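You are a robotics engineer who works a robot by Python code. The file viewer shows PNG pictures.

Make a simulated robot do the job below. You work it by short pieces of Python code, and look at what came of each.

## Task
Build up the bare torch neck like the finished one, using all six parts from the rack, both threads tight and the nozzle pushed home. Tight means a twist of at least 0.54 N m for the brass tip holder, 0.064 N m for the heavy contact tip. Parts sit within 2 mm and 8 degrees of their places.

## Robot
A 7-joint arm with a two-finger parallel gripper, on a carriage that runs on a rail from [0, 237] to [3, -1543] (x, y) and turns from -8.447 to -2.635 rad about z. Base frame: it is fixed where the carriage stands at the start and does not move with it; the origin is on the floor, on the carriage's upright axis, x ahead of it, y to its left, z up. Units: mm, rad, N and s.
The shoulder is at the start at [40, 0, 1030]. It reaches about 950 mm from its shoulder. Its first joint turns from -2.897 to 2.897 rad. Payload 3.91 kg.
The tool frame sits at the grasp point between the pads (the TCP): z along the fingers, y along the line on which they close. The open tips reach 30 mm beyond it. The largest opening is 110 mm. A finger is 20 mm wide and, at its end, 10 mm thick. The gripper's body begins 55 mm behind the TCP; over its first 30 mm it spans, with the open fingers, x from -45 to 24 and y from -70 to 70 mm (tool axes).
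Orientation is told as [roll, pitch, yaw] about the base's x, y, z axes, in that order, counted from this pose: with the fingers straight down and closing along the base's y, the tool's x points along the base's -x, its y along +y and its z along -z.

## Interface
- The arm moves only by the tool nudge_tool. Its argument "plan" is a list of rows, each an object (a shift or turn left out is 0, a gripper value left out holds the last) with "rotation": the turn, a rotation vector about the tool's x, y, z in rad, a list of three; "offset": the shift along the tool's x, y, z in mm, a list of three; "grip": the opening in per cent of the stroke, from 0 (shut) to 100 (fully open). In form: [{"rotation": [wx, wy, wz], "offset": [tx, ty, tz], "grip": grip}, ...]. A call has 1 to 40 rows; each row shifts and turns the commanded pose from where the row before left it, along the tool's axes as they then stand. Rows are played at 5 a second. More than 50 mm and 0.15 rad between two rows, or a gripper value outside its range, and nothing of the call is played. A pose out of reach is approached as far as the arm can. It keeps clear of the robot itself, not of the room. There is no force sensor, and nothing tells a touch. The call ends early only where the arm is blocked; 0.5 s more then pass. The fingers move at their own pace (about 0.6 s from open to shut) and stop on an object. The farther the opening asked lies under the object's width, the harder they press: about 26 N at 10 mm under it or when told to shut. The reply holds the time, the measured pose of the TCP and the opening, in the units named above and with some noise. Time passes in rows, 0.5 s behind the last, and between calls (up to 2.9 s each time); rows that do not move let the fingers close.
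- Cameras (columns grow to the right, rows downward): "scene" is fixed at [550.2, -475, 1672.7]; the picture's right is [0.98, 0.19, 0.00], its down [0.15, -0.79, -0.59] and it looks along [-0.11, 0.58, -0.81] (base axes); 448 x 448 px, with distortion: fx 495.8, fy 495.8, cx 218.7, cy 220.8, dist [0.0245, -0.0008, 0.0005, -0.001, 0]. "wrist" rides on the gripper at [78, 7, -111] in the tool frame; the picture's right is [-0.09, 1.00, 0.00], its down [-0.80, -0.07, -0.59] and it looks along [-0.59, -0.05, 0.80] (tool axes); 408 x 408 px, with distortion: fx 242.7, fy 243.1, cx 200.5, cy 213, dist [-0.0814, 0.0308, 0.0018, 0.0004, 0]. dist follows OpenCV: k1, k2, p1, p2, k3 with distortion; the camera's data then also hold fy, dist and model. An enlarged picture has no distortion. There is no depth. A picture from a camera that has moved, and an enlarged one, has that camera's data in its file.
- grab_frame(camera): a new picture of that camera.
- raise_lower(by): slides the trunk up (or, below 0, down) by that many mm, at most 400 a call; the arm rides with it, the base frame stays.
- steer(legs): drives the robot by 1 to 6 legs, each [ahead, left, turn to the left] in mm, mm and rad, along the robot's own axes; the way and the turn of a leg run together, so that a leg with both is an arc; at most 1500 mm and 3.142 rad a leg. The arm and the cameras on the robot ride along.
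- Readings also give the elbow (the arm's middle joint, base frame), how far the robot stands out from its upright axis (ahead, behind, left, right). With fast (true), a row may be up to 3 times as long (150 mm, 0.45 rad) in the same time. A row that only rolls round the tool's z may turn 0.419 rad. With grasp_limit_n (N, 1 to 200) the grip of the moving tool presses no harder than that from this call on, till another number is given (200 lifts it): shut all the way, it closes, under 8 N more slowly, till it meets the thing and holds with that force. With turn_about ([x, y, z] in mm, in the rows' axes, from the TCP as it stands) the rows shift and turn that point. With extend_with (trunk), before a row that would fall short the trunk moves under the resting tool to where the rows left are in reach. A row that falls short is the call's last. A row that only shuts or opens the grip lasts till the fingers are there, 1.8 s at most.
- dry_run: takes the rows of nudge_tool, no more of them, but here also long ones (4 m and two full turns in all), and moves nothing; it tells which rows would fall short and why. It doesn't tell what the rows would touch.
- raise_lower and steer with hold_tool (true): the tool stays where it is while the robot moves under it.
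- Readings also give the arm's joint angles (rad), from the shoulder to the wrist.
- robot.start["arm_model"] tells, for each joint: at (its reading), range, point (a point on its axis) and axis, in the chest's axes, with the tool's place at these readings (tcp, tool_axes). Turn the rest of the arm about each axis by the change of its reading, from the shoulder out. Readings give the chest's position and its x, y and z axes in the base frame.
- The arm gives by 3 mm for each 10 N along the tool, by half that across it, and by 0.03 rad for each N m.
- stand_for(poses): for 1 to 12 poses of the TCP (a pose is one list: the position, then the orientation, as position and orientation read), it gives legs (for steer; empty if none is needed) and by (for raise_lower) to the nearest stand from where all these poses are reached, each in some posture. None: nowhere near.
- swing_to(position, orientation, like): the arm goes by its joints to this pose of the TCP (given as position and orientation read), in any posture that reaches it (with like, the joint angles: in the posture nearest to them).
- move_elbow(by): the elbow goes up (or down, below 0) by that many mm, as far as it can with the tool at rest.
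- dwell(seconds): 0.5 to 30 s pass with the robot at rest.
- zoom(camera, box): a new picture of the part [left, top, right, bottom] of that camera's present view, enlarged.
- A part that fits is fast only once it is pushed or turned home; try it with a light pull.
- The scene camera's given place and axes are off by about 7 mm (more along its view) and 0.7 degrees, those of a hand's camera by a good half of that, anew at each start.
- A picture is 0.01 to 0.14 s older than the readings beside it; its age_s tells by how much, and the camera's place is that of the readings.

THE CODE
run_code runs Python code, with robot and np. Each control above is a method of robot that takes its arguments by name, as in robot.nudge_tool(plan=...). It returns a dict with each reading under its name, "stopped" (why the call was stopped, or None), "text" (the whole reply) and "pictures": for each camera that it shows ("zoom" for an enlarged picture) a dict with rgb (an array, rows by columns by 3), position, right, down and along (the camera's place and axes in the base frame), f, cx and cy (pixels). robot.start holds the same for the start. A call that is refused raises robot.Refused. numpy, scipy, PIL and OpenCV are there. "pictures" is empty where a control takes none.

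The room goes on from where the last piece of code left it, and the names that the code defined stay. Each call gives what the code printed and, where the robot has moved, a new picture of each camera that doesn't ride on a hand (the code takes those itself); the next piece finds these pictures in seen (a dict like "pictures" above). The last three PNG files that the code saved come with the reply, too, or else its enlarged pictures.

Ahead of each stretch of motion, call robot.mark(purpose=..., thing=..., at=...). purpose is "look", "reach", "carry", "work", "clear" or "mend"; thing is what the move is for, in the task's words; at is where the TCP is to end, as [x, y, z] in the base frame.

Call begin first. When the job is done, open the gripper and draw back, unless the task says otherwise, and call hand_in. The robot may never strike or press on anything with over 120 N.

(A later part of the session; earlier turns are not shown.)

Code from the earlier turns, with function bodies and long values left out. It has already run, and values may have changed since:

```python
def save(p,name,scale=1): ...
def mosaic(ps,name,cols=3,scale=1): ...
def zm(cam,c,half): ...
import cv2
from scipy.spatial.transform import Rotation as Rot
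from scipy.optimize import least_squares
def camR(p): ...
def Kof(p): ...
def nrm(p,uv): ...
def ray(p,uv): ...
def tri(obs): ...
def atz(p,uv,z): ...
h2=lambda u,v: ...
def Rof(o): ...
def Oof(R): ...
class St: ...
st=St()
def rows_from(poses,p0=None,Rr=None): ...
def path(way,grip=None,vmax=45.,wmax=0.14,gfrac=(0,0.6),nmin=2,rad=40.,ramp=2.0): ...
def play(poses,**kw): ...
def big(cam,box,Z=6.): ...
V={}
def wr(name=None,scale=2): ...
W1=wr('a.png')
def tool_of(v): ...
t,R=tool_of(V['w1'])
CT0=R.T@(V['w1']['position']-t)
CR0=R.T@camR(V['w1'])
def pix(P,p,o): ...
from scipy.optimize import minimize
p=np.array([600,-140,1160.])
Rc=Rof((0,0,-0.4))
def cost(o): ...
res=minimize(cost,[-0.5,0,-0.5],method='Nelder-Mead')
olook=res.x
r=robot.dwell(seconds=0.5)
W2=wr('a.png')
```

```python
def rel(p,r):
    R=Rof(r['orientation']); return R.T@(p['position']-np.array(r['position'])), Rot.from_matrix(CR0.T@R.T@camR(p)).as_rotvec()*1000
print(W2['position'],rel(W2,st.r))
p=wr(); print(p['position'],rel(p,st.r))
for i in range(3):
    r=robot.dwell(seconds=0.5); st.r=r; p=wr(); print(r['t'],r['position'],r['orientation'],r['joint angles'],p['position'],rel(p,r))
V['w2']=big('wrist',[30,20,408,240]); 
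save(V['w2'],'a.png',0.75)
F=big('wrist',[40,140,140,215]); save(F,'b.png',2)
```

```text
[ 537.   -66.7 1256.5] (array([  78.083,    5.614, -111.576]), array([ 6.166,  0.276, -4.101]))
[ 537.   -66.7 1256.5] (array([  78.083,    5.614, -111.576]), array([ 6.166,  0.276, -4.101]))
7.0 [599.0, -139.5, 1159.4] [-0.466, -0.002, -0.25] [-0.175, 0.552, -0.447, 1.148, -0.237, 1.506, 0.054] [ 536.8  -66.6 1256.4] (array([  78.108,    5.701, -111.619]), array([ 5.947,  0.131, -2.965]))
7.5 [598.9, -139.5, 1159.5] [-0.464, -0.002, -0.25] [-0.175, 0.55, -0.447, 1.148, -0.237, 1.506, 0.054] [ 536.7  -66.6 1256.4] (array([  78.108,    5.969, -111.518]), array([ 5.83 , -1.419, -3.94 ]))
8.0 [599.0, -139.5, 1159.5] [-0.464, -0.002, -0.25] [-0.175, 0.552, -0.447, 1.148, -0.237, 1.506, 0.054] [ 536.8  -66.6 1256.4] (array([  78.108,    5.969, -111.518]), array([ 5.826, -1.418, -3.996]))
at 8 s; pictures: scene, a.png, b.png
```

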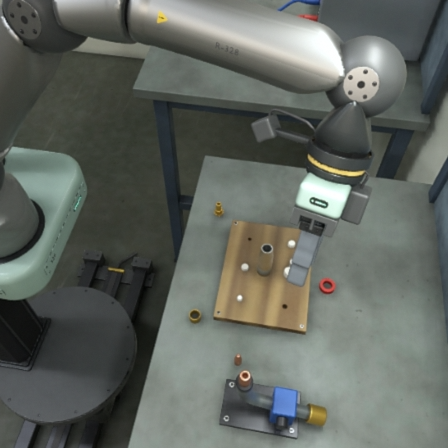

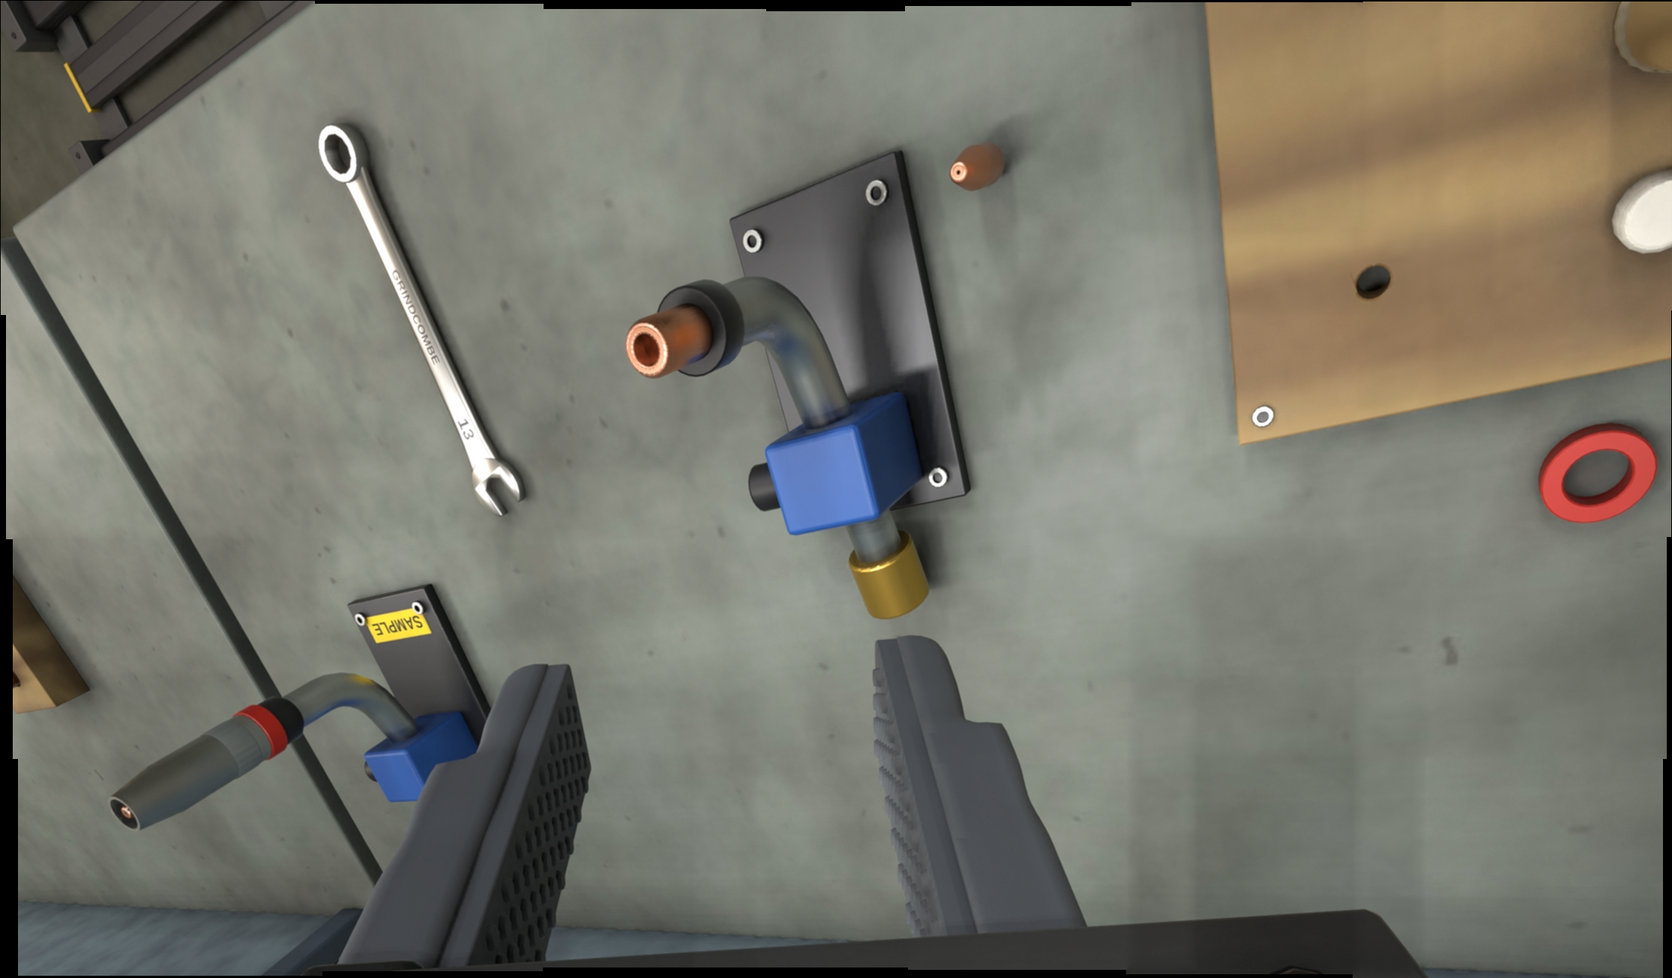

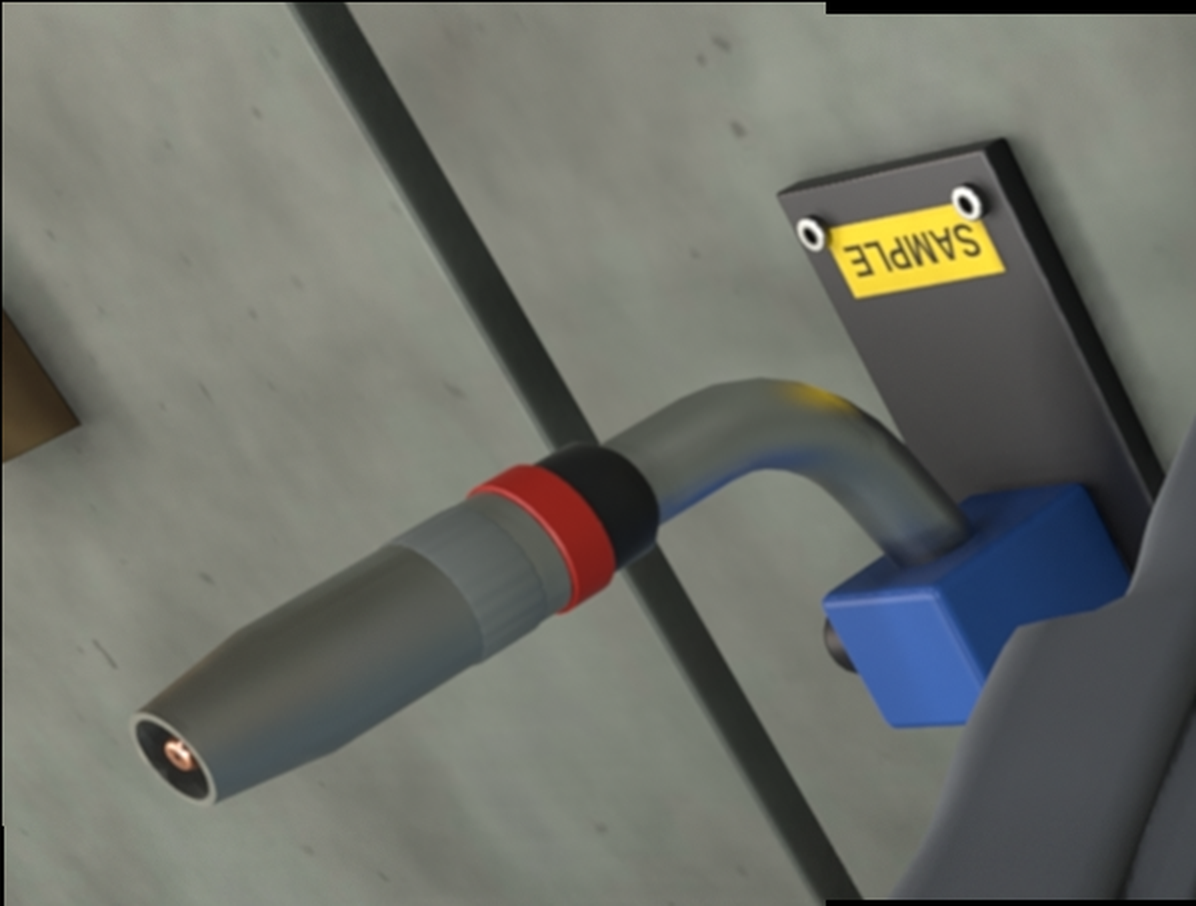

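```python
def pose(v): return (v['C'],v['Rw']) if 'C' in v else (np.array(v['position'],float),camR(v))
def proj(v,P):
    C,R=pose(v); c=(np.asarray(P,float)-C)@R
    return np.stack([v['cx']+v['f']*c[...,0]/c[...,2],v['cy']+v['f']*c[...,1]/c[...,2]],-1)
def vray(v,uv):
    C,R=pose(v); uv=np.asarray(uv,float); d=np.stack([(uv[...,0]-v['cx'])/v['f'],(uv[...,1]-v['cy'])/v['f'],np.ones(uv.shape[:-1])],-1)@R.T
    return C,d/np.linalg.norm(d,axis=-1,keepdims=True)
def vz(v,uv,z):
    C,d=vray(v,uv); return C+d*((z-C[2])/d[...,2])[...,None]
def vtri(obs):
    A=np.zeros((3,3));b=np.zeros(3);rs=[vray(p,uv) for p,uv in obs]
    for o,d in rs:
        M=np.eye(3)-np.outer(d,d);A+=M;b+=M@o
    X=np.linalg.solve(A,b)
    return X,[round(float(np.linalg.norm(np.cross(X-o,d))),2) for o,d in rs]
def samp(v,uv):
    return cv2.remap(v['rgb'].astype(np.float32) if 'fl' not in v else v['fl'],uv[...,0].astype(np.float32),uv[...,1].astype(np.float32),cv2.INTER_CUBIC)
def rect(v,c,half,n=200):
    g=np.linspace(-half,half,n); X,Y=np.meshgrid(g,-g)
    P=np.stack([c[0]+X,c[1]+Y,np.full_like(X,c[2])],-1)
    return samp(v,proj(v,P)).clip(0,255).astype(np.uint8)
k1=1/0.75
OB={ # rough clicks
'sNW':dict(s0=(335,199),w0=(950,288)),
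'sNE':dict(s0=(777,262),w0=(1016,648),w1=(1504*k1,322*k1)),
'sSW':dict(s0=(231,735),w0=(400,336),w1=(832*k1,273*k1)),
'sSE':dict(s0=(730,816),w1=(1028*k1,617*k1),w2=(1263*k1,416*k1)),
'pNW':dict(s0=(310,1165),w0=(150,468),w1=(657*k1,562*k1),w2=(876*k1,192*k1)),
'pSW':dict(s0=(278,1365),w0=(18,480),w1=(564*k1,630*k1),w2=(752*k1,240*k1)),
'pNE':dict(w0=(278,693),w1=(800*k1,749*k1),w2=(937*k1,477*k1)),
'hN':dict(s0=(418,294),w0=(878,385),w1=(1311*k1,39*k1)),
'hS':dict(s0=(628,698),w1=(1060*k1,504*k1),w2=(1373*k1,282*k1)),
'red':dict(s0=(883,569),w0=(795,738),w1=(1264*k1,574*k1),w2=(1599*k1,473*k1)),
'sleeve':dict(s0=(89,747),w0=(316,219),w1=(737*k1,175*k1)),
'diff':dict(s0=(690,429),w0=(806,632),w1=(1288*k1,400*k1)),
'noz':dict(s0=(522,350),w1=(1228*k1,297*k1)),
'holder':dict(s0=(232,84),w0=(993,180)),
'tip':dict(s0=(349,991),w0=(213,502),w1=(729*k1,534*k1),w2=(958*k1,172*k1)),
'neck':dict(s0=(390,1110),w1=(565*k1,772*k1),w2=(647*k1,350*k1)),
}
HALF=dict(red=18,sleeve=14,diff=13,noz=13,neck=12,holder=8,tip=5)
PT={};ims=[]
for n,o in OB.items():
    PT[n],e=vtri([(V[k],uv) for k,uv in o.items()]); print(n,PT[n],e)
    for k in ('s0','w0','w1','w2'):
        ims.append(rect(V[k],vz(V[k],o[k],PT[n][2]),HALF.get(n,7),160) if k in o else np.zeros((160,160,3),np.uint8))
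mosaic(ims,'a.png',cols=8)
```

```text
sNW [477.158  93.112 882.19 ] [0.19, 0.19]
sNE [620.204  88.569 877.968] [7.75, 3.24, 8.5]
sSW [ 479.834 -100.36   873.898] [2.74, 2.6, 4.65]
sSE [ 620.411 -104.003  886.579] [3.39, 4.09, 1.35]
pNW [ 522.524 -217.538  866.563] [2.62, 3.61, 1.3, 4.04]
pSW [ 522.687 -269.195  865.285] [2.02, 3.05, 0.91, 3.63]
pNE [ 624.369 -224.59   855.465] [0.19, 1.63, 1.51]
hN [510.731  57.75  876.574] [6.03, 3.23, 8.24]
hS [588.921 -74.137 890.039] [2.37, 3.95, 2.09]
red [660.708 -13.768 870.077] [8.28, 4.65, 5.15, 5.11]
sleeve [ 440.651 -111.157  873.041] [3.05, 2.37, 4.73]
diff [597.78   13.64  891.714] [6.16, 3.29, 7.16]
noz [543.33  -14.502 971.528] [2.78, 2.78]
holder [439.417 116.324 905.629] [0.82, 0.82]
tip [ 526.192 -179.061  894.78 ] [3.16, 3.9, 1.69, 4.47]
neck [ 542.307 -241.695  997.229] [0.77, 2.74, 2.3]
at 8 s; pictures: a.png
```

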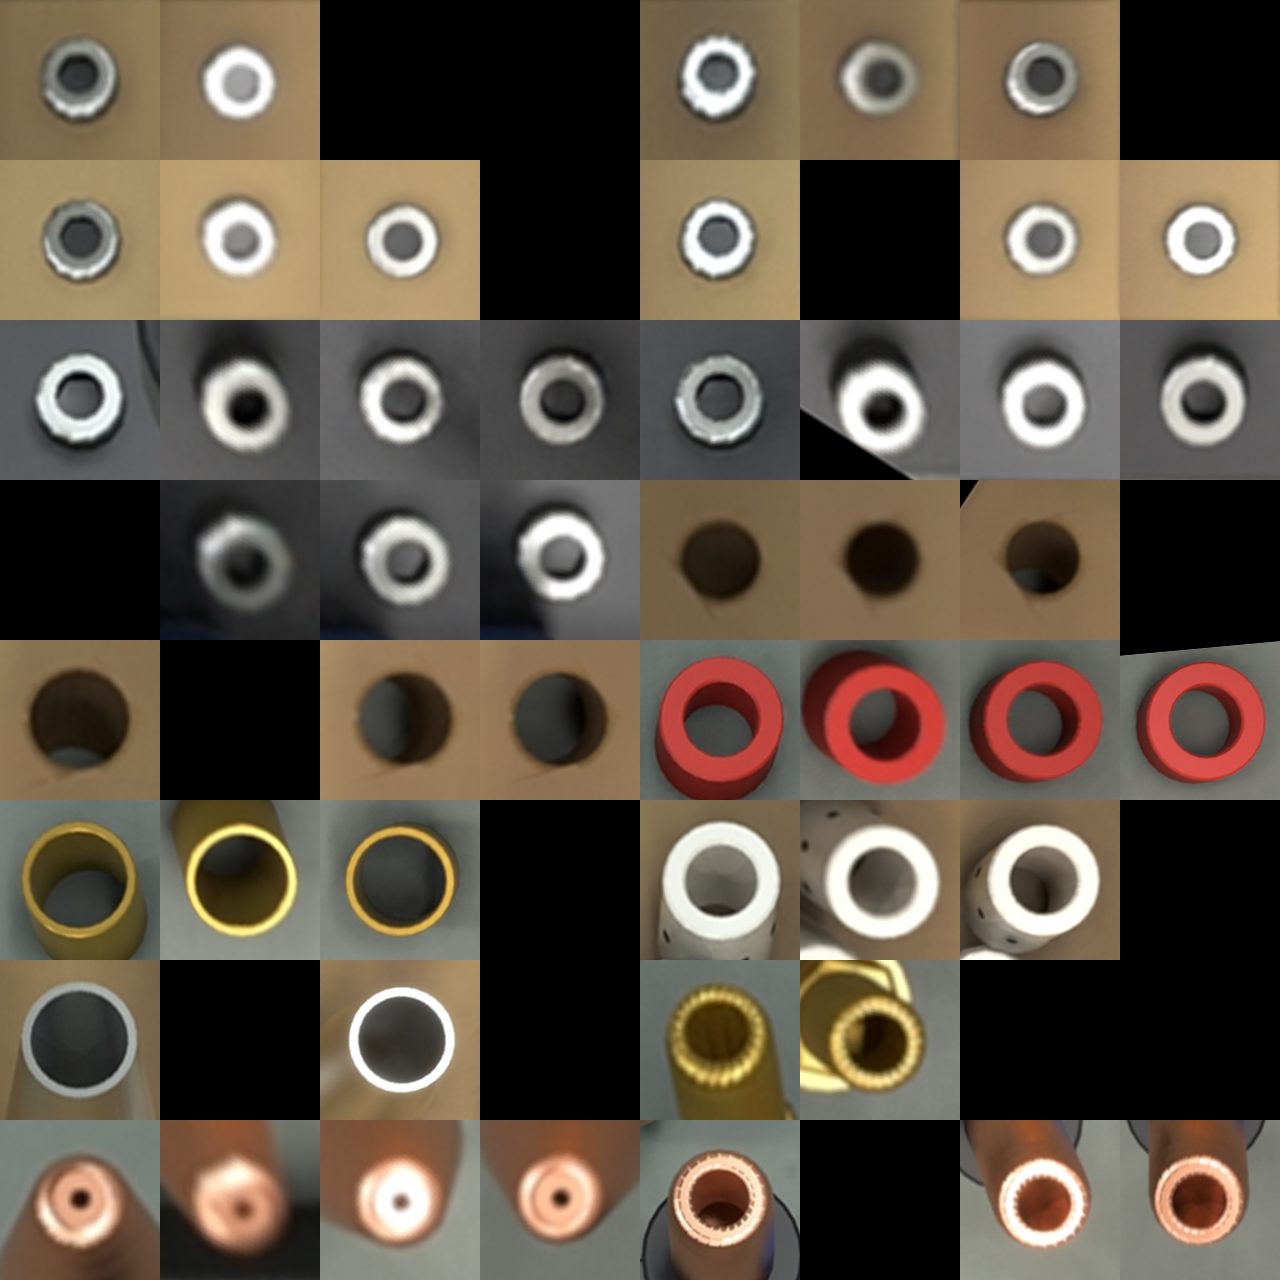

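```python
from scipy.ndimage import gaussian_filter1d, gaussian_filter
def fitcirc(v,c,r0,sign=1,span=None,arc=None,chan=None,it=3,ret=False,fixr=False):
    """edge of a level circle at height c[2]; sign +1: brighter outward; 0: any colour edge"""
    if 'fl' not in v: v['fl']=v['rgb'].astype(np.float32)
    c=np.array(c,float); span=span or 0.35*r0; r=r0
    th=np.linspace(0,2*np.pi,90,endpoint=False) if arc is None else np.concatenate([np.radians(np.arange(a,b,3.)) for a,b in arc])
    mmpx=np.linalg.norm(c-pose(v)[0])/v['f']
    for i in range(it):
        rr=np.linspace(r-span-2*mmpx,r+span+2*mmpx,101); dr=rr[1]-rr[0]
        P=np.stack([c[0]+np.outer(np.cos(th),rr),c[1]+np.outer(np.sin(th),rr),np.full((len(th),101),c[2])],-1)
        I=samp(v,proj(v,P))
        G=gaussian_filter1d(I,max(1,0.7*mmpx/dr),axis=1,order=1,mode='nearest')
        g=np.linalg.norm(G,axis=2) if sign==0 else sign*(G@np.array(chan if chan is not None else [1/3]*3))
        g=np.where(abs(rr-r)<=span,g,-1e3)
        j=g.argmax(1); e=rr[j]; wgt=np.clip(g.max(1)/np.median(g.max(1)),0,1)
        X=c[:2]+e[:,None]*np.c_[np.cos(th),np.sin(th)]
        f=lambda x:(np.linalg.norm(X-x[:2],axis=1)-(r0 if fixr else x[2]))*wgt
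        s=least_squares(f,[c[0],c[1],r],loss='cauchy',f_scale=0.5*mmpx); c[:2]=s.x[:2]; r=r0 if fixr else s.x[2]; span=max(span*0.6,min(span,1.5*mmpx))
    mad=float(np.median(abs(f(s.x))))
    return (c,r,mad,X) if ret else (c,r,mad)
RIN=dict(sNW=1.75,sNE=1.75,sSW=1.75,sSE=1.75,pNW=1.9,pSW=1.9,pNE=1.9,hN=3.3,hS=4.2,red=8.3,sleeve=8.6,diff=5.8,noz=7.6,holder=3.3,tip=0.6,neck=4.3)
CH=dict(red=[1,0,0],sleeve=[.6,.4,0])
FO={}
ims=[]
def drawfit(v,c,r,half,n=160):
    im=rect(v,c,half,n).copy(); s_=(n-1)/2/half
    for a in np.linspace(0,2*np.pi,24,endpoint=False): cv2.circle(im,(int(round((n-1)/2+r*s_*np.cos(a))),int(round((n-1)/2+r*s_*np.sin(a)))),1,(0,255,255),-1)
    return im
for n,o in OB.items():
    out=[]
    for k in ('s0','w0','w1','w2'):
        if k not in o: ims.append(np.zeros((160,160,3),np.uint8)); continue
        c,r_,m=fitcirc(V[k],vz(V[k],o[k],PT[n][2]),RIN[n],chan=CH.get(n),span=min(1.3,max(.6,.35*RIN[n])))
        FO[(n,k)]=proj(V[k],c); out.append((k,round(r_,2),round(m,3))); ims.append(drawfit(V[k],c,r_,HALF.get(n,7)))
    print(n,out)
mosaic(ims,'a.png',cols=8)
```

```text
sNW [('s0', np.float64(1.84), 0.031), ('w0', np.float64(1.68), 0.023)]
sNE [('s0', np.float64(1.81), 0.021), ('w0', np.float64(1.82), 0.055), ('w1', np.float64(1.75), 0.002)]
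sSW [('s0', np.float64(1.87), 0.019), ('w0', np.float64(1.66), 0.02), ('w1', np.float64(1.76), 0.001)]
sSE [('s0', np.float64(1.83), 0.019), ('w1', np.float64(1.69), 0.018), ('w2', np.float64(1.68), 0.019)]
pNW [('s0', np.float64(2.14), 0.017), ('w0', np.float64(1.86), 0.026), ('w1', np.float64(2.07), 0.025), ('w2', np.float64(2.04), 0.018)]
pSW [('s0', np.float64(2.17), 0.019), ('w0', np.float64(1.83), 0.033), ('w1', np.float64(1.94), 0.025), ('w2', np.float64(1.99), 0.024)]
pNE [('w0', np.float64(2.2), 0.1), ('w1', np.float64(2.06), 0.022), ('w2', np.float64(2.05), 0.023)]
hN [('s0', np.float64(3.5), 0.021), ('w0', np.float64(3.28), 0.024), ('w1', np.float64(3.27), 0.019)]
hS [('s0', np.float64(4.41), 0.02), ('w1', np.float64(4.17), 0.045), ('w2', np.float64(4.15), 0.02)]
red [('s0', np.float64(8.53), 0.042), ('w0', np.float64(8.12), 0.059), ('w1', np.float64(8.1), 0.024), ('w2', np.float64(8.15), 0.034)]
sleeve [('s0', np.float64(8.56), 0.04), ('w0', np.float64(8.22), 0.027), ('w1', np.float64(8.21), 0.021)]
diff [('s0', np.float64(5.93), 0.025), ('w0', np.float64(5.65), 0.029), ('w1', np.float64(5.58), 0.017)]
noz [('s0', np.float64(7.96), 0.019), ('w1', np.float64(7.11), 0.019)]
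holder [('s0', np.float64(3.63), 0.06), ('w0', np.float64(3.17), 0.024)]
tip [('s0', np.float64(0.59), 0.017), ('w0', np.float64(0.58), 0.024), ('w1', np.float64(0.45), 0.003), ('w2', np.float64(0.51), 0.002)]
neck [('s0', np.float64(4.55), 0.045), ('w1', np.float64(4.2), 0.056), ('w2', np.float64(4.23), 0.038)]
at 8 s; pictures: a.png
```

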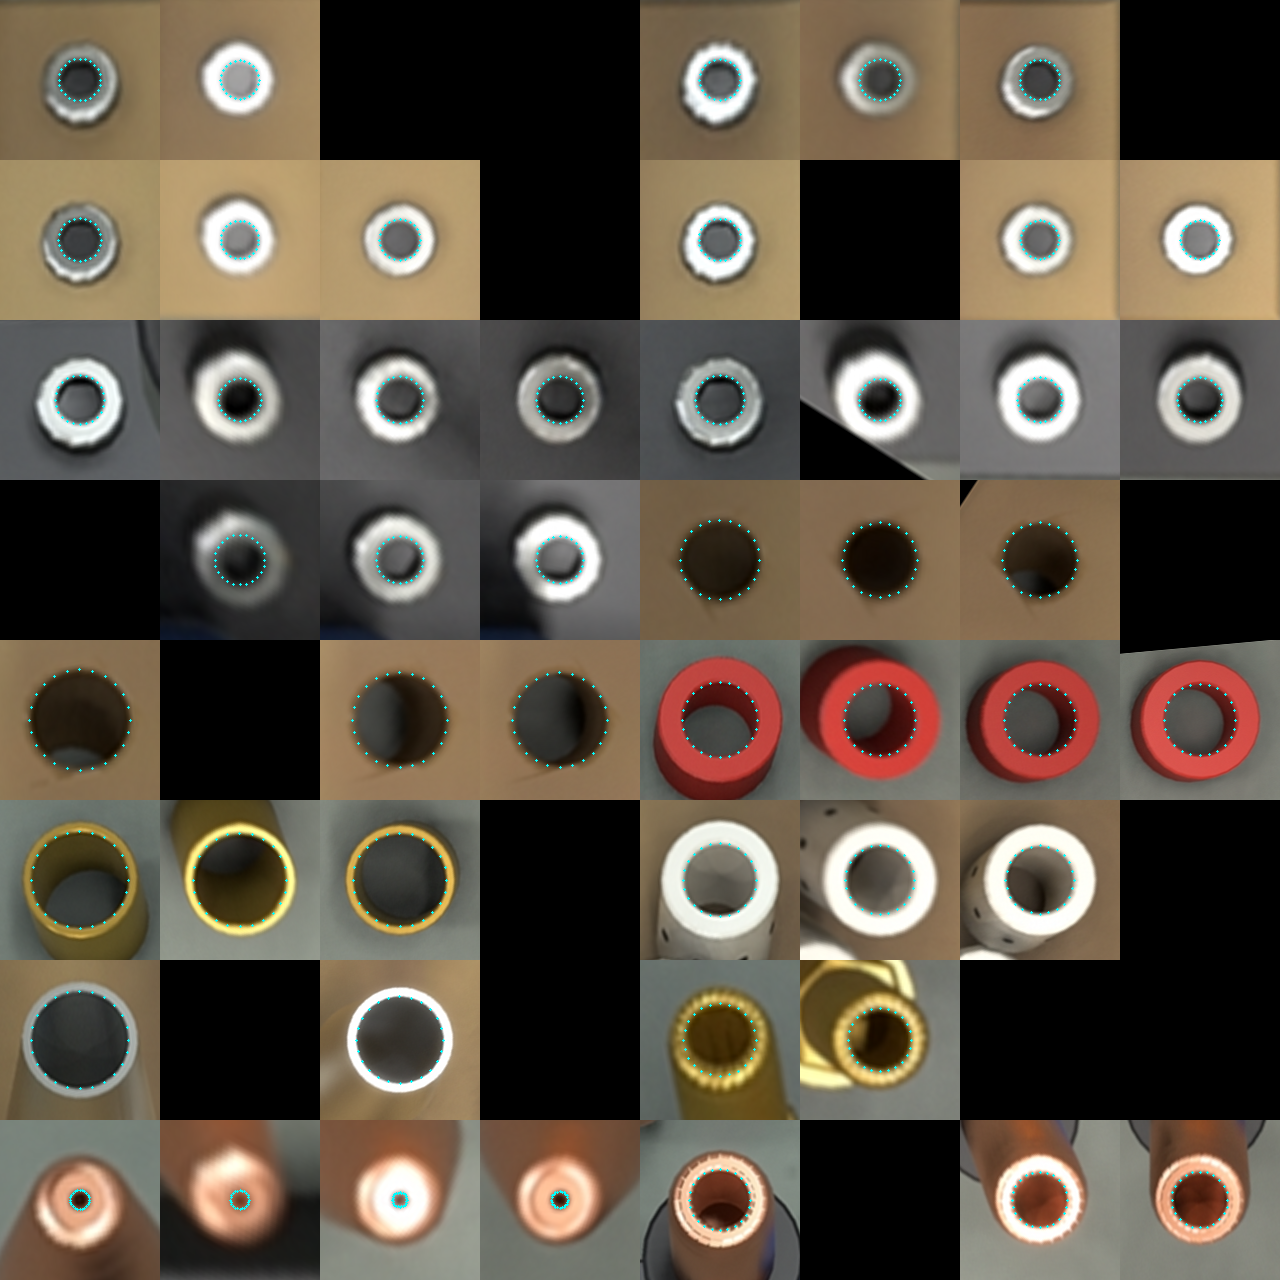

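```python
V['w1']['tcp2']=np.array([540.1,-121.5,1170.3])
V['w0']['cmd']=None
V['w1']['cmd']=(np.array([540,-120,1170.]),np.array([0,0,-.5])); V['w2']['cmd']=(np.array([600,-140,1160.]),np.array([-.47,0,-.25]))
CTn=np.array([78,7,-111.]); 
u_,_,vt_=np.linalg.svd(CR0); CRn=u_@vt_
LEVEL=[['sNW','sNE','sSW','sSE'],['pNW','pSW','pNE'],['hN','hS']]
def orth(R):
    u,_,vt=np.linalg.svd(R); return u@vt
HE=dict(t=CTn.copy(),R=CRn.copy())
def BA(views,sp=0.6,sr=0.003,spx=0.35,verbose=True,fs=1e-6,usecam=True):
    names=sorted({n for (n,k) in FO if k in views and sum((n,kk) in FO for kk in views)>=2})
    ni={n:i for i,n in enumerate(names)}; nv=len(views)
    R0s={k:orth(camR(V[k])) for k in views}
    obs={k:[n for n in names if (n,k) in FO] for k in views}
    def unpack(x):
        cams={k:(np.array(V[k]['position'])+x[6*i:6*i+3],Rot.from_rotvec(x[6*i+3:6*i+6]*1e-3).as_matrix()@R0s[k]) for i,k in enumerate(views)}
        b=6*nv; return cams,x[b:b+6],x[b+6:b+12],x[b+12:b+14],x[b+14:].reshape(-1,3)
    def f(x,det=False):
        cams,he,co,ff,P=unpack(x); res=[];D={}
        t=CTn+he[:3]; Rh=CRn@Rot.from_rotvec(he[3:]*1e-3).as_matrix()
        for k in views:
            v=V[k];C,R=cams[k]
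            c=(P[[ni[n] for n in obs[k]]]-C)@R; fk=v['f']*(1+ff[0 if v['cam']=='wrist' else 1]*1e-3)
            e=np.c_[v['cx']+fk*c[:,0]/c[:,2],v['cy']+fk*c[:,1]/c[:,2]]-np.array([FO[(n,k)] for n in obs[k]])
            sig=np.hypot(spx,0.04*v['f']/c[:,2])[:,None]
            en=e/sig; en=en/np.sqrt(np.sqrt(1+(en**2).sum(1,keepdims=True)/4)); res.append(en.ravel())
            if v['cam']=='wrist':
                Rt=R@Rh.T; pt=C-Rt@t
                dp=pt-v['tcp']; dr=Rot.from_matrix(Rt@Rof(v['ori']).T).as_rotvec()
                res+= [dp/sp,dr/sr]
                Rr=R@Rot.from_rotvec(co[3:]*1e-3).as_matrix(); dc=C+R@co[:3]-v['position']; dcr=Rot.from_matrix(Rr@R0s[k].T).as_rotvec()
                if usecam: res+=[dc/1.0,dcr/0.003]
                D[k]=(e,pt,Rt,dp,dr,dc,dcr)
            else:
                res+=[(C-v['position'])/9,Rot.from_matrix(R@R0s[k].T).as_rotvec()/0.012]; D[k]=(e,)
        res+=[he[:3]/3,he[3:]/7,co[:3]/3,co[3:]/7,ff/(fs*1e3)]
        for g in LEVEL:
            z=np.array([P[ni[n],2] for n in g if n in ni]); res.append((z-z.mean())/0.05)
        return D if det else np.concatenate(res)
    x0=np.r_[np.zeros(6*nv+14),np.array([PT[n] for n in names]).ravel()]
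    s=least_squares(f,x0,method='lm'); cams,he,co,ff,P=unpack(s.x); D=f(s.x,True)
    for k in views: V[k]['C'],V[k]['Rw']=cams[k]
    for n in names: PT[n]=P[ni[n]].copy()
    HE['t']=CTn+he[:3];HE['R']=CRn@Rot.from_rotvec(he[3:]*1e-3).as_matrix()
    sd=np.sqrt(np.diag(np.linalg.inv(s.jac.T@s.jac)))
    for k in views:
        if V[k]['cam']=='wrist': V[k]['T']=D[k][1];V[k]['Rt']=D[k][2]
    if verbose:
        print('cost',round(2*s.cost,1),'dof',len(s.fun)-len(x0),'handeye',HE['t'],he[3:],'sd',sd[6*nv:6*nv+6],'camoff',co,'f',ff)
        for k in views:
            d=D[k]
            if len(d)>1:
                cm=V[k].get('cmd')
                print(k,'n',len(d[0]),'rms',np.sqrt((d[0]**2).mean()).round(2),'true-read',d[3].round(2),(d[4]*1e3).round(1),'cam',d[5].round(2),(d[6]*1e3).round(1),*(('true-cmd',(d[1]-cm[0]).round(2),(Rot.from_matrix(d[2]@Rof(cm[1]).T).as_rotvec()*1e3).round(1)) if cm else ()))
            else: print(k,'rms',np.sqrt((d[0]**2).mean()).round(2),V[k]['C']-V[k]['position'])
    return D,obs
D,ob=BA(['s0','w0','w1','w2'])
for n in PT: print(n,PT[n])
for k in ob: print(k,dict(zip(ob[k],D[k][0].round(1).tolist())))
D,ob=BA(['s0','w0','w1','w2'],fs=0.01)
D,ob=BA(['s0','w0','w1','w2'])
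```

```text
cost 27.9 dof 77 handeye [  77.724    9.967 -113.285] [ 7.425  3.568 -1.733] sd [1.818 1.207 1.438 2.083 2.392 2.442] camoff [-3.543 -2.081  0.989 -4.834 -3.765  0.75 ] f [-0.  0.]
s0 rms 0.1 [ -0.43    3.751 -19.569]
w0 n 12 rms 0.16 true-read [-0.42  0.24  0.17] [ 1.1 -0.3  0.3] cam [ 0.84 -0.35 -0.41] [-0.5 -0.1  1.4]
w1 n 14 rms 0.1 true-read [ 0.37 -0.34  0.06] [-0.3 -1.  -0.5] cam [0.11 0.04 0.83] [0.5 1.5 0.2] true-cmd [ 0.47 -2.14  0.26] [3.8 2.4 5.5]
w2 n 8 rms 0.1 true-read [-0.07 -0.04 -0.12] [-0.4  3.  -0.7] cam [-0.61  0.66 -0.46] [ 1.1 -1.3 -0.7] true-cmd [-1.07  0.46 -0.62] [ 5.  -0.4 -0.7]
sNW [484.095  93.05  860.862]
sNE [628.223  92.842 860.869]
sSW [ 483.73  -101.029  860.863]
sSE [ 627.901 -101.31   860.868]
pNW [ 525.581 -218.227  856.49 ]
pSW [ 525.455 -270.308  856.485]
pNE [ 625.682 -218.449  856.481]
hN [516.055  60.971 859.609]
hS [595.815 -69.236 859.616]
red [668.248 -11.052 855.391]
sleeve [ 443.664 -112.003  860.911]
diff [605.154  15.261 875.86 ]
noz [551.053  -3.125 934.384]
holder [445.602 117.118 882.987]
tip [ 529.395 -179.721  883.647]
neck [ 545.262 -244.342  986.334]
s0 {'diff': [0.1, -0.1], 'hN': [-0.1, -0.0], 'hS': [-0.1, 0.2], 'holder': [0.0, -0.0], 'neck': [-0.0, -0.0], 'noz': [-0.1, 0.0], 'pNW': [0.1, 0.0], 'pSW': [-0.2, -0.0], 'red': [-0.1, -0.0], 'sNE': [-0.1, 0.1], 'sNW': [-0.0, -0.1], 'sSE': [0.2, 0.1], 'sSW': [0.1, -0.1], 'sleeve': [0.3, -0.1], 'tip': [-0.0, 0.1]}
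w0 {'diff': [0.0, -0.1], 'hN': [-0.1, 0.0], 'holder': [-0.0, -0.0], 'pNE': [-0.2, 0.2], 'pNW': [0.2, 0.1], 'pSW': [0.0, -0.0], 'red': [-0.2, -0.4], 'sNE': [0.3, 0.3], 'sNW': [-0.0, 0.1], 'sSW': [-0.1, -0.1], 'sleeve': [-0.0, -0.2], 'tip': [0.0, 0.1]}
w1 {'diff': [-0.1, 0.0], 'hN': [0.1, 0.1], 'hS': [0.2, 0.0], 'neck': [-0.1, 0.1], 'noz': [0.1, 0.0], 'pNE': [-0.0, -0.1], 'pNW': [-0.3, -0.2], 'pSW': [0.1, -0.0], 'red': [0.1, -0.0], 'sNE': [-0.1, -0.1], 'sSE': [0.0, -0.1], 'sSW': [0.0, 0.1], 'sleeve': [-0.1, 0.0], 'tip': [0.1, 0.0]}
w2 {'hS': [-0.0, -0.0], 'neck': [0.2, -0.0], 'pNE': [0.1, 0.0], 'pNW': [-0.0, 0.0], 'pSW': [-0.1, 0.1], 'red': [0.0, 0.2], 'sSE': [-0.1, -0.2], 'tip': [-0.0, -0.1]}
cost 25.8 dof 77 handeye [  77.802    9.862 -113.223] [ 7.34   3.541 -2.01 ] sd [1.84  1.216 1.454 2.091 2.455 2.448] camoff [-3.433 -1.991  0.981 -4.746 -3.741  1.027] f [-0.842  7.048]
s0 rms 0.1 [ -0.344   0.376 -14.143]
w0 n 12 rms 0.15 true-read [-0.39  0.23  0.13] [1.5 0.1 0.2] cam [ 0.9  -0.41 -0.42] [-0.1  0.2  1.3]
w1 n 14 rms 0.11 true-read [ 0.33 -0.34  0.09] [-0.6 -1.1 -0.5] cam [0.05 0.06 0.84] [0.2 1.4 0.2] true-cmd [ 0.43 -2.14  0.29] [3.6 2.3 5.5]
w2 n 8 rms 0.1 true-read [-0.06 -0.02 -0.13] [-0.7  3.  -0.6] cam [-0.61  0.7  -0.49] [ 0.8 -1.3 -0.5] true-cmd [-1.06  0.48 -0.63] [ 4.7 -0.4 -0.6]
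cost 27.9 dof 77 handeye [  77.724    9.967 -113.285] [ 7.424  3.568 -1.733] sd [1.818 1.207 1.438 2.083 2.392 2.442] camoff [-3.543 -2.081  0.989 -4.834 -3.765  0.75 ] f [-0.  0.]
s0 rms 0.1 [ -0.43    3.751 -19.569]
w0 n 12 rms 0.16 true-read [-0.42  0.24  0.17] [ 1.1 -0.3  0.3] cam [ 0.84 -0.35 -0.41] [-0.5 -0.1  1.4]
w1 n 14 rms 0.1 true-read [ 0.37 -0.34  0.06] [-0.3 -1.  -0.5] cam [0.11 0.04 0.83] [0.5 1.5 0.2] true-cmd [ 0.47 -2.14  0.26] [3.8 2.4 5.5]
w2 n 8 rms 0.1 true-read [-0.07 -0.04 -0.12] [-0.4  3.  -0.7] cam [-0.61  0.66 -0.46] [ 1.1 -1.3 -0.7] true-cmd [-1.07  0.46 -0.62] [ 5.  -0.4 -0.7]
at 8 s; pictures: none, as the robot has not moved
```

```python
def crop(v,c,half,sc=3,gam=1.0,grid=20):
    x0,y0=int(c[0]-half),int(c[1]-half)
    M=np.array([[sc,0,-(x0-0.5)*sc-0.5],[0,sc,-(y0-.5)*sc-.5]],float)
    im=cv2.warpAffine(v['rgb'],M,(2*half*sc,2*half*sc),flags=cv2.INTER_CUBIC)
    im=(255*(im/255.)**gam).astype(np.uint8)
    if grid:
        for x in range((x0//grid+1)*grid,x0+2*half,grid):
            X=int((x-x0+.5)*sc); cv2.line(im,(X,0),(X,8),(255,255,0),1); cv2.putText(im,str(x),(X-14,20),0,0.33,(255,255,0),1)
        for y in range((y0//grid+1)*grid,y0+2*half,grid):
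            Y=int((y-y0+.5)*sc); cv2.line(im,(0,Y),(8,Y),(255,255,0),1); cv2.putText(im,str(y),(10,Y+4),0,0.33,(255,255,0),1)
    return im
def tproj(v,P):
    c=(np.asarray(P,float)-HE['t'])@HE['R']; return np.stack([v['cx']+v['f']*c[...,0]/c[...,2],v['cy']+v['f']*c[...,1]/c[...,2]],-1)
ims=[]
for k,sg,wd in (('w0',-1,110.1),('w2',-1,46.4),('w2',1,46.4),('w1',-1,46.4)):
    c=tproj(V[k],[0,sg*wd/2,30]); print(k,tproj(V[k],[[10,sg*wd/2,30],[-10,sg*wd/2,30]]))
    ims.append(crop(V[k],c+[0,10],120,3,0.6))
mosaic(ims,'a.png',cols=2)
```

```text
w0 [[681.765 548.086]
 [730.936 692.285]]
w2 [[ 770.095  899.715]
 [ 800.415 1044.957]]
w2 [[1169.753  867.553]
 [1172.214 1017.002]]
w1 [[ 943.249 1015.558]
 [ 973.478 1160.364]]
at 8 s; pictures: a.png
```

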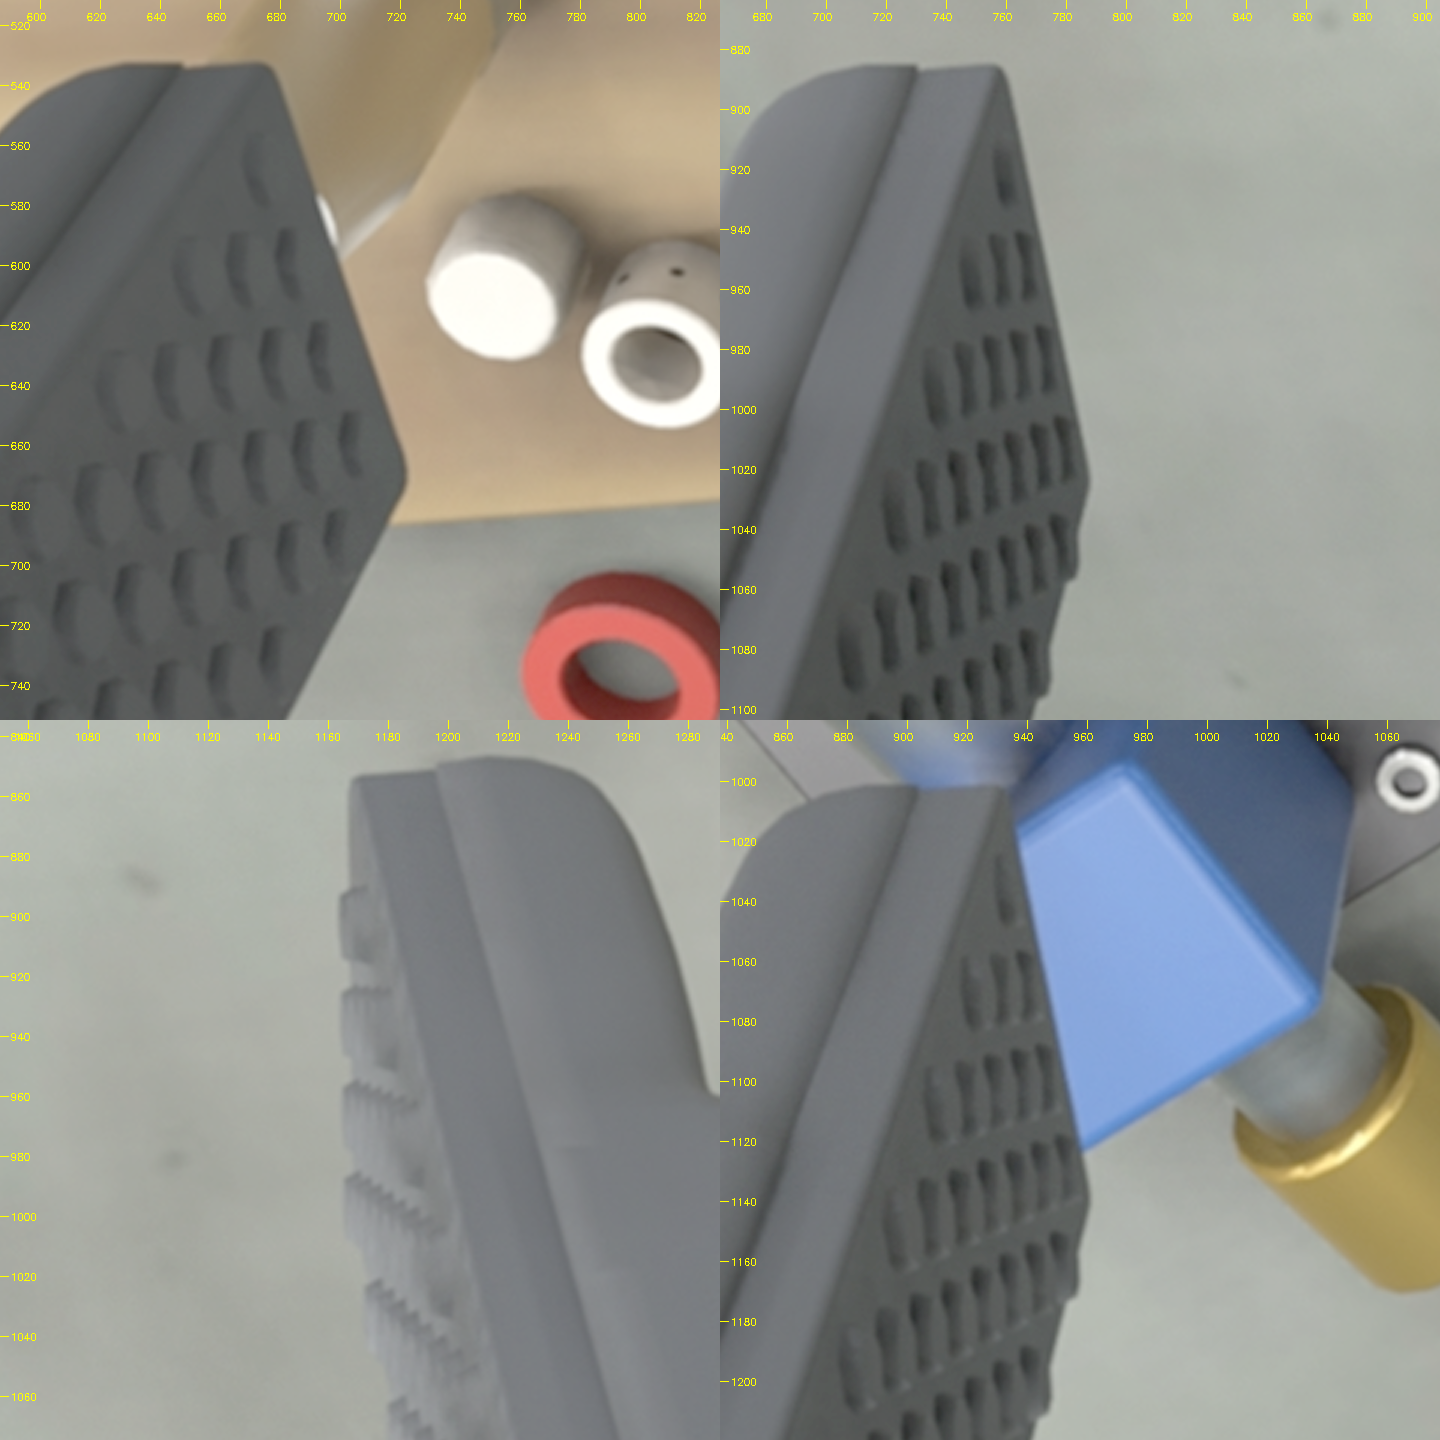

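```python
def tray(v,uv):
    uv=np.asarray(uv,float); d=np.stack([(uv[...,0]-v['cx'])/v['f'],(uv[...,1]-v['cy'])/v['f'],np.ones(uv.shape[:-1])],-1)@HE['R'].T
    return HE['t'],d/np.linalg.norm(d,axis=-1,keepdims=True)
def tri2(rs):
    A=np.zeros((3,3));b=np.zeros(3)
    for o,d in rs:
        M=np.eye(3)-np.outer(d,d);A+=M;b+=M@o
    X=np.linalg.solve(A,b); return X,[round(float(np.linalg.norm(np.cross(X-o,d))),2) for o,d in rs]
for n,(a,b,c) in dict(A=((677.5,532.7),(758,885.3),(1168.5,853)),B=((723.5,671),(788.3,1024.5),None),N=((648,533.5),(730.5,886.5),(1196.5,850.5))).items():
    o1,d1=tray(V['w0'],a);o2,d2=tray(V['w2'],b)
    X,e=tri2([(o1+[0,31.85,0],d1),(o2,d2)]); print(n,X,e)
    if c is not None:
        o,d=tray(V['w2'],c); Y=o+d*(X[2]-o[2])/d[2]; print('  right',Y,'mid y',(X[1]+Y[1])/2,'gap',Y[1]-X[1])
```

```text
A [  9.474 -25.528  35.38 ] [0.02, 0.02]
  right [ 9.332 23.578 35.38 ] mid y -0.97519787114474 gap 49.105519683886705
B [ -9.451 -25.197  34.338] [0.03, 0.03]
N [ 10.146 -28.551  34.279] [0.05, 0.05]
  right [ 9.868 26.752 34.279] mid y -0.8993808388896749 gap 55.302320529399125
at 8 s; pictures: none, as the robot has not moved
```

```python
def sview(box,Z=6):
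    v=big('scene',box,Z); v['C'],v['Rw']=V['s0']['C'],V['s0']['Rw']; return v
SF=sview([265,190,350,300])
v=V['w2']
im=cv2.resize(SF['rgb'],None,fx=2,fy=2,interpolation=cv2.INTER_CUBIC); im=(255*(im/255.)**0.7).astype(np.uint8)
for z,col in((30,(255,0,0)),(35,(0,255,255))):
  for sx in(-10,10):
    for y in(-23.2,23.2):
        u=proj(SF,v['T']+v['Rt']@np.array([sx,y,z])); print(z,sx,y,u); cv2.circle(im,tuple(int(a) for a in (u*2+.5).round()),2,col,-1)
save(im,'a.png')
```

```text
30 -10 -23.2 [242.967 540.87 ]
30 -10 23.2 [292.288 429.508]
30 10 -23.2 [145.794 503.989]
30 10 23.2 [200.815 395.798]
35 -10 -23.2 [236.092 561.245]
35 -10 23.2 [285.652 449.039]
35 10 -23.2 [139.378 524.35 ]
35 10 23.2 [194.585 415.309]
at 8 s; pictures: a.png
```

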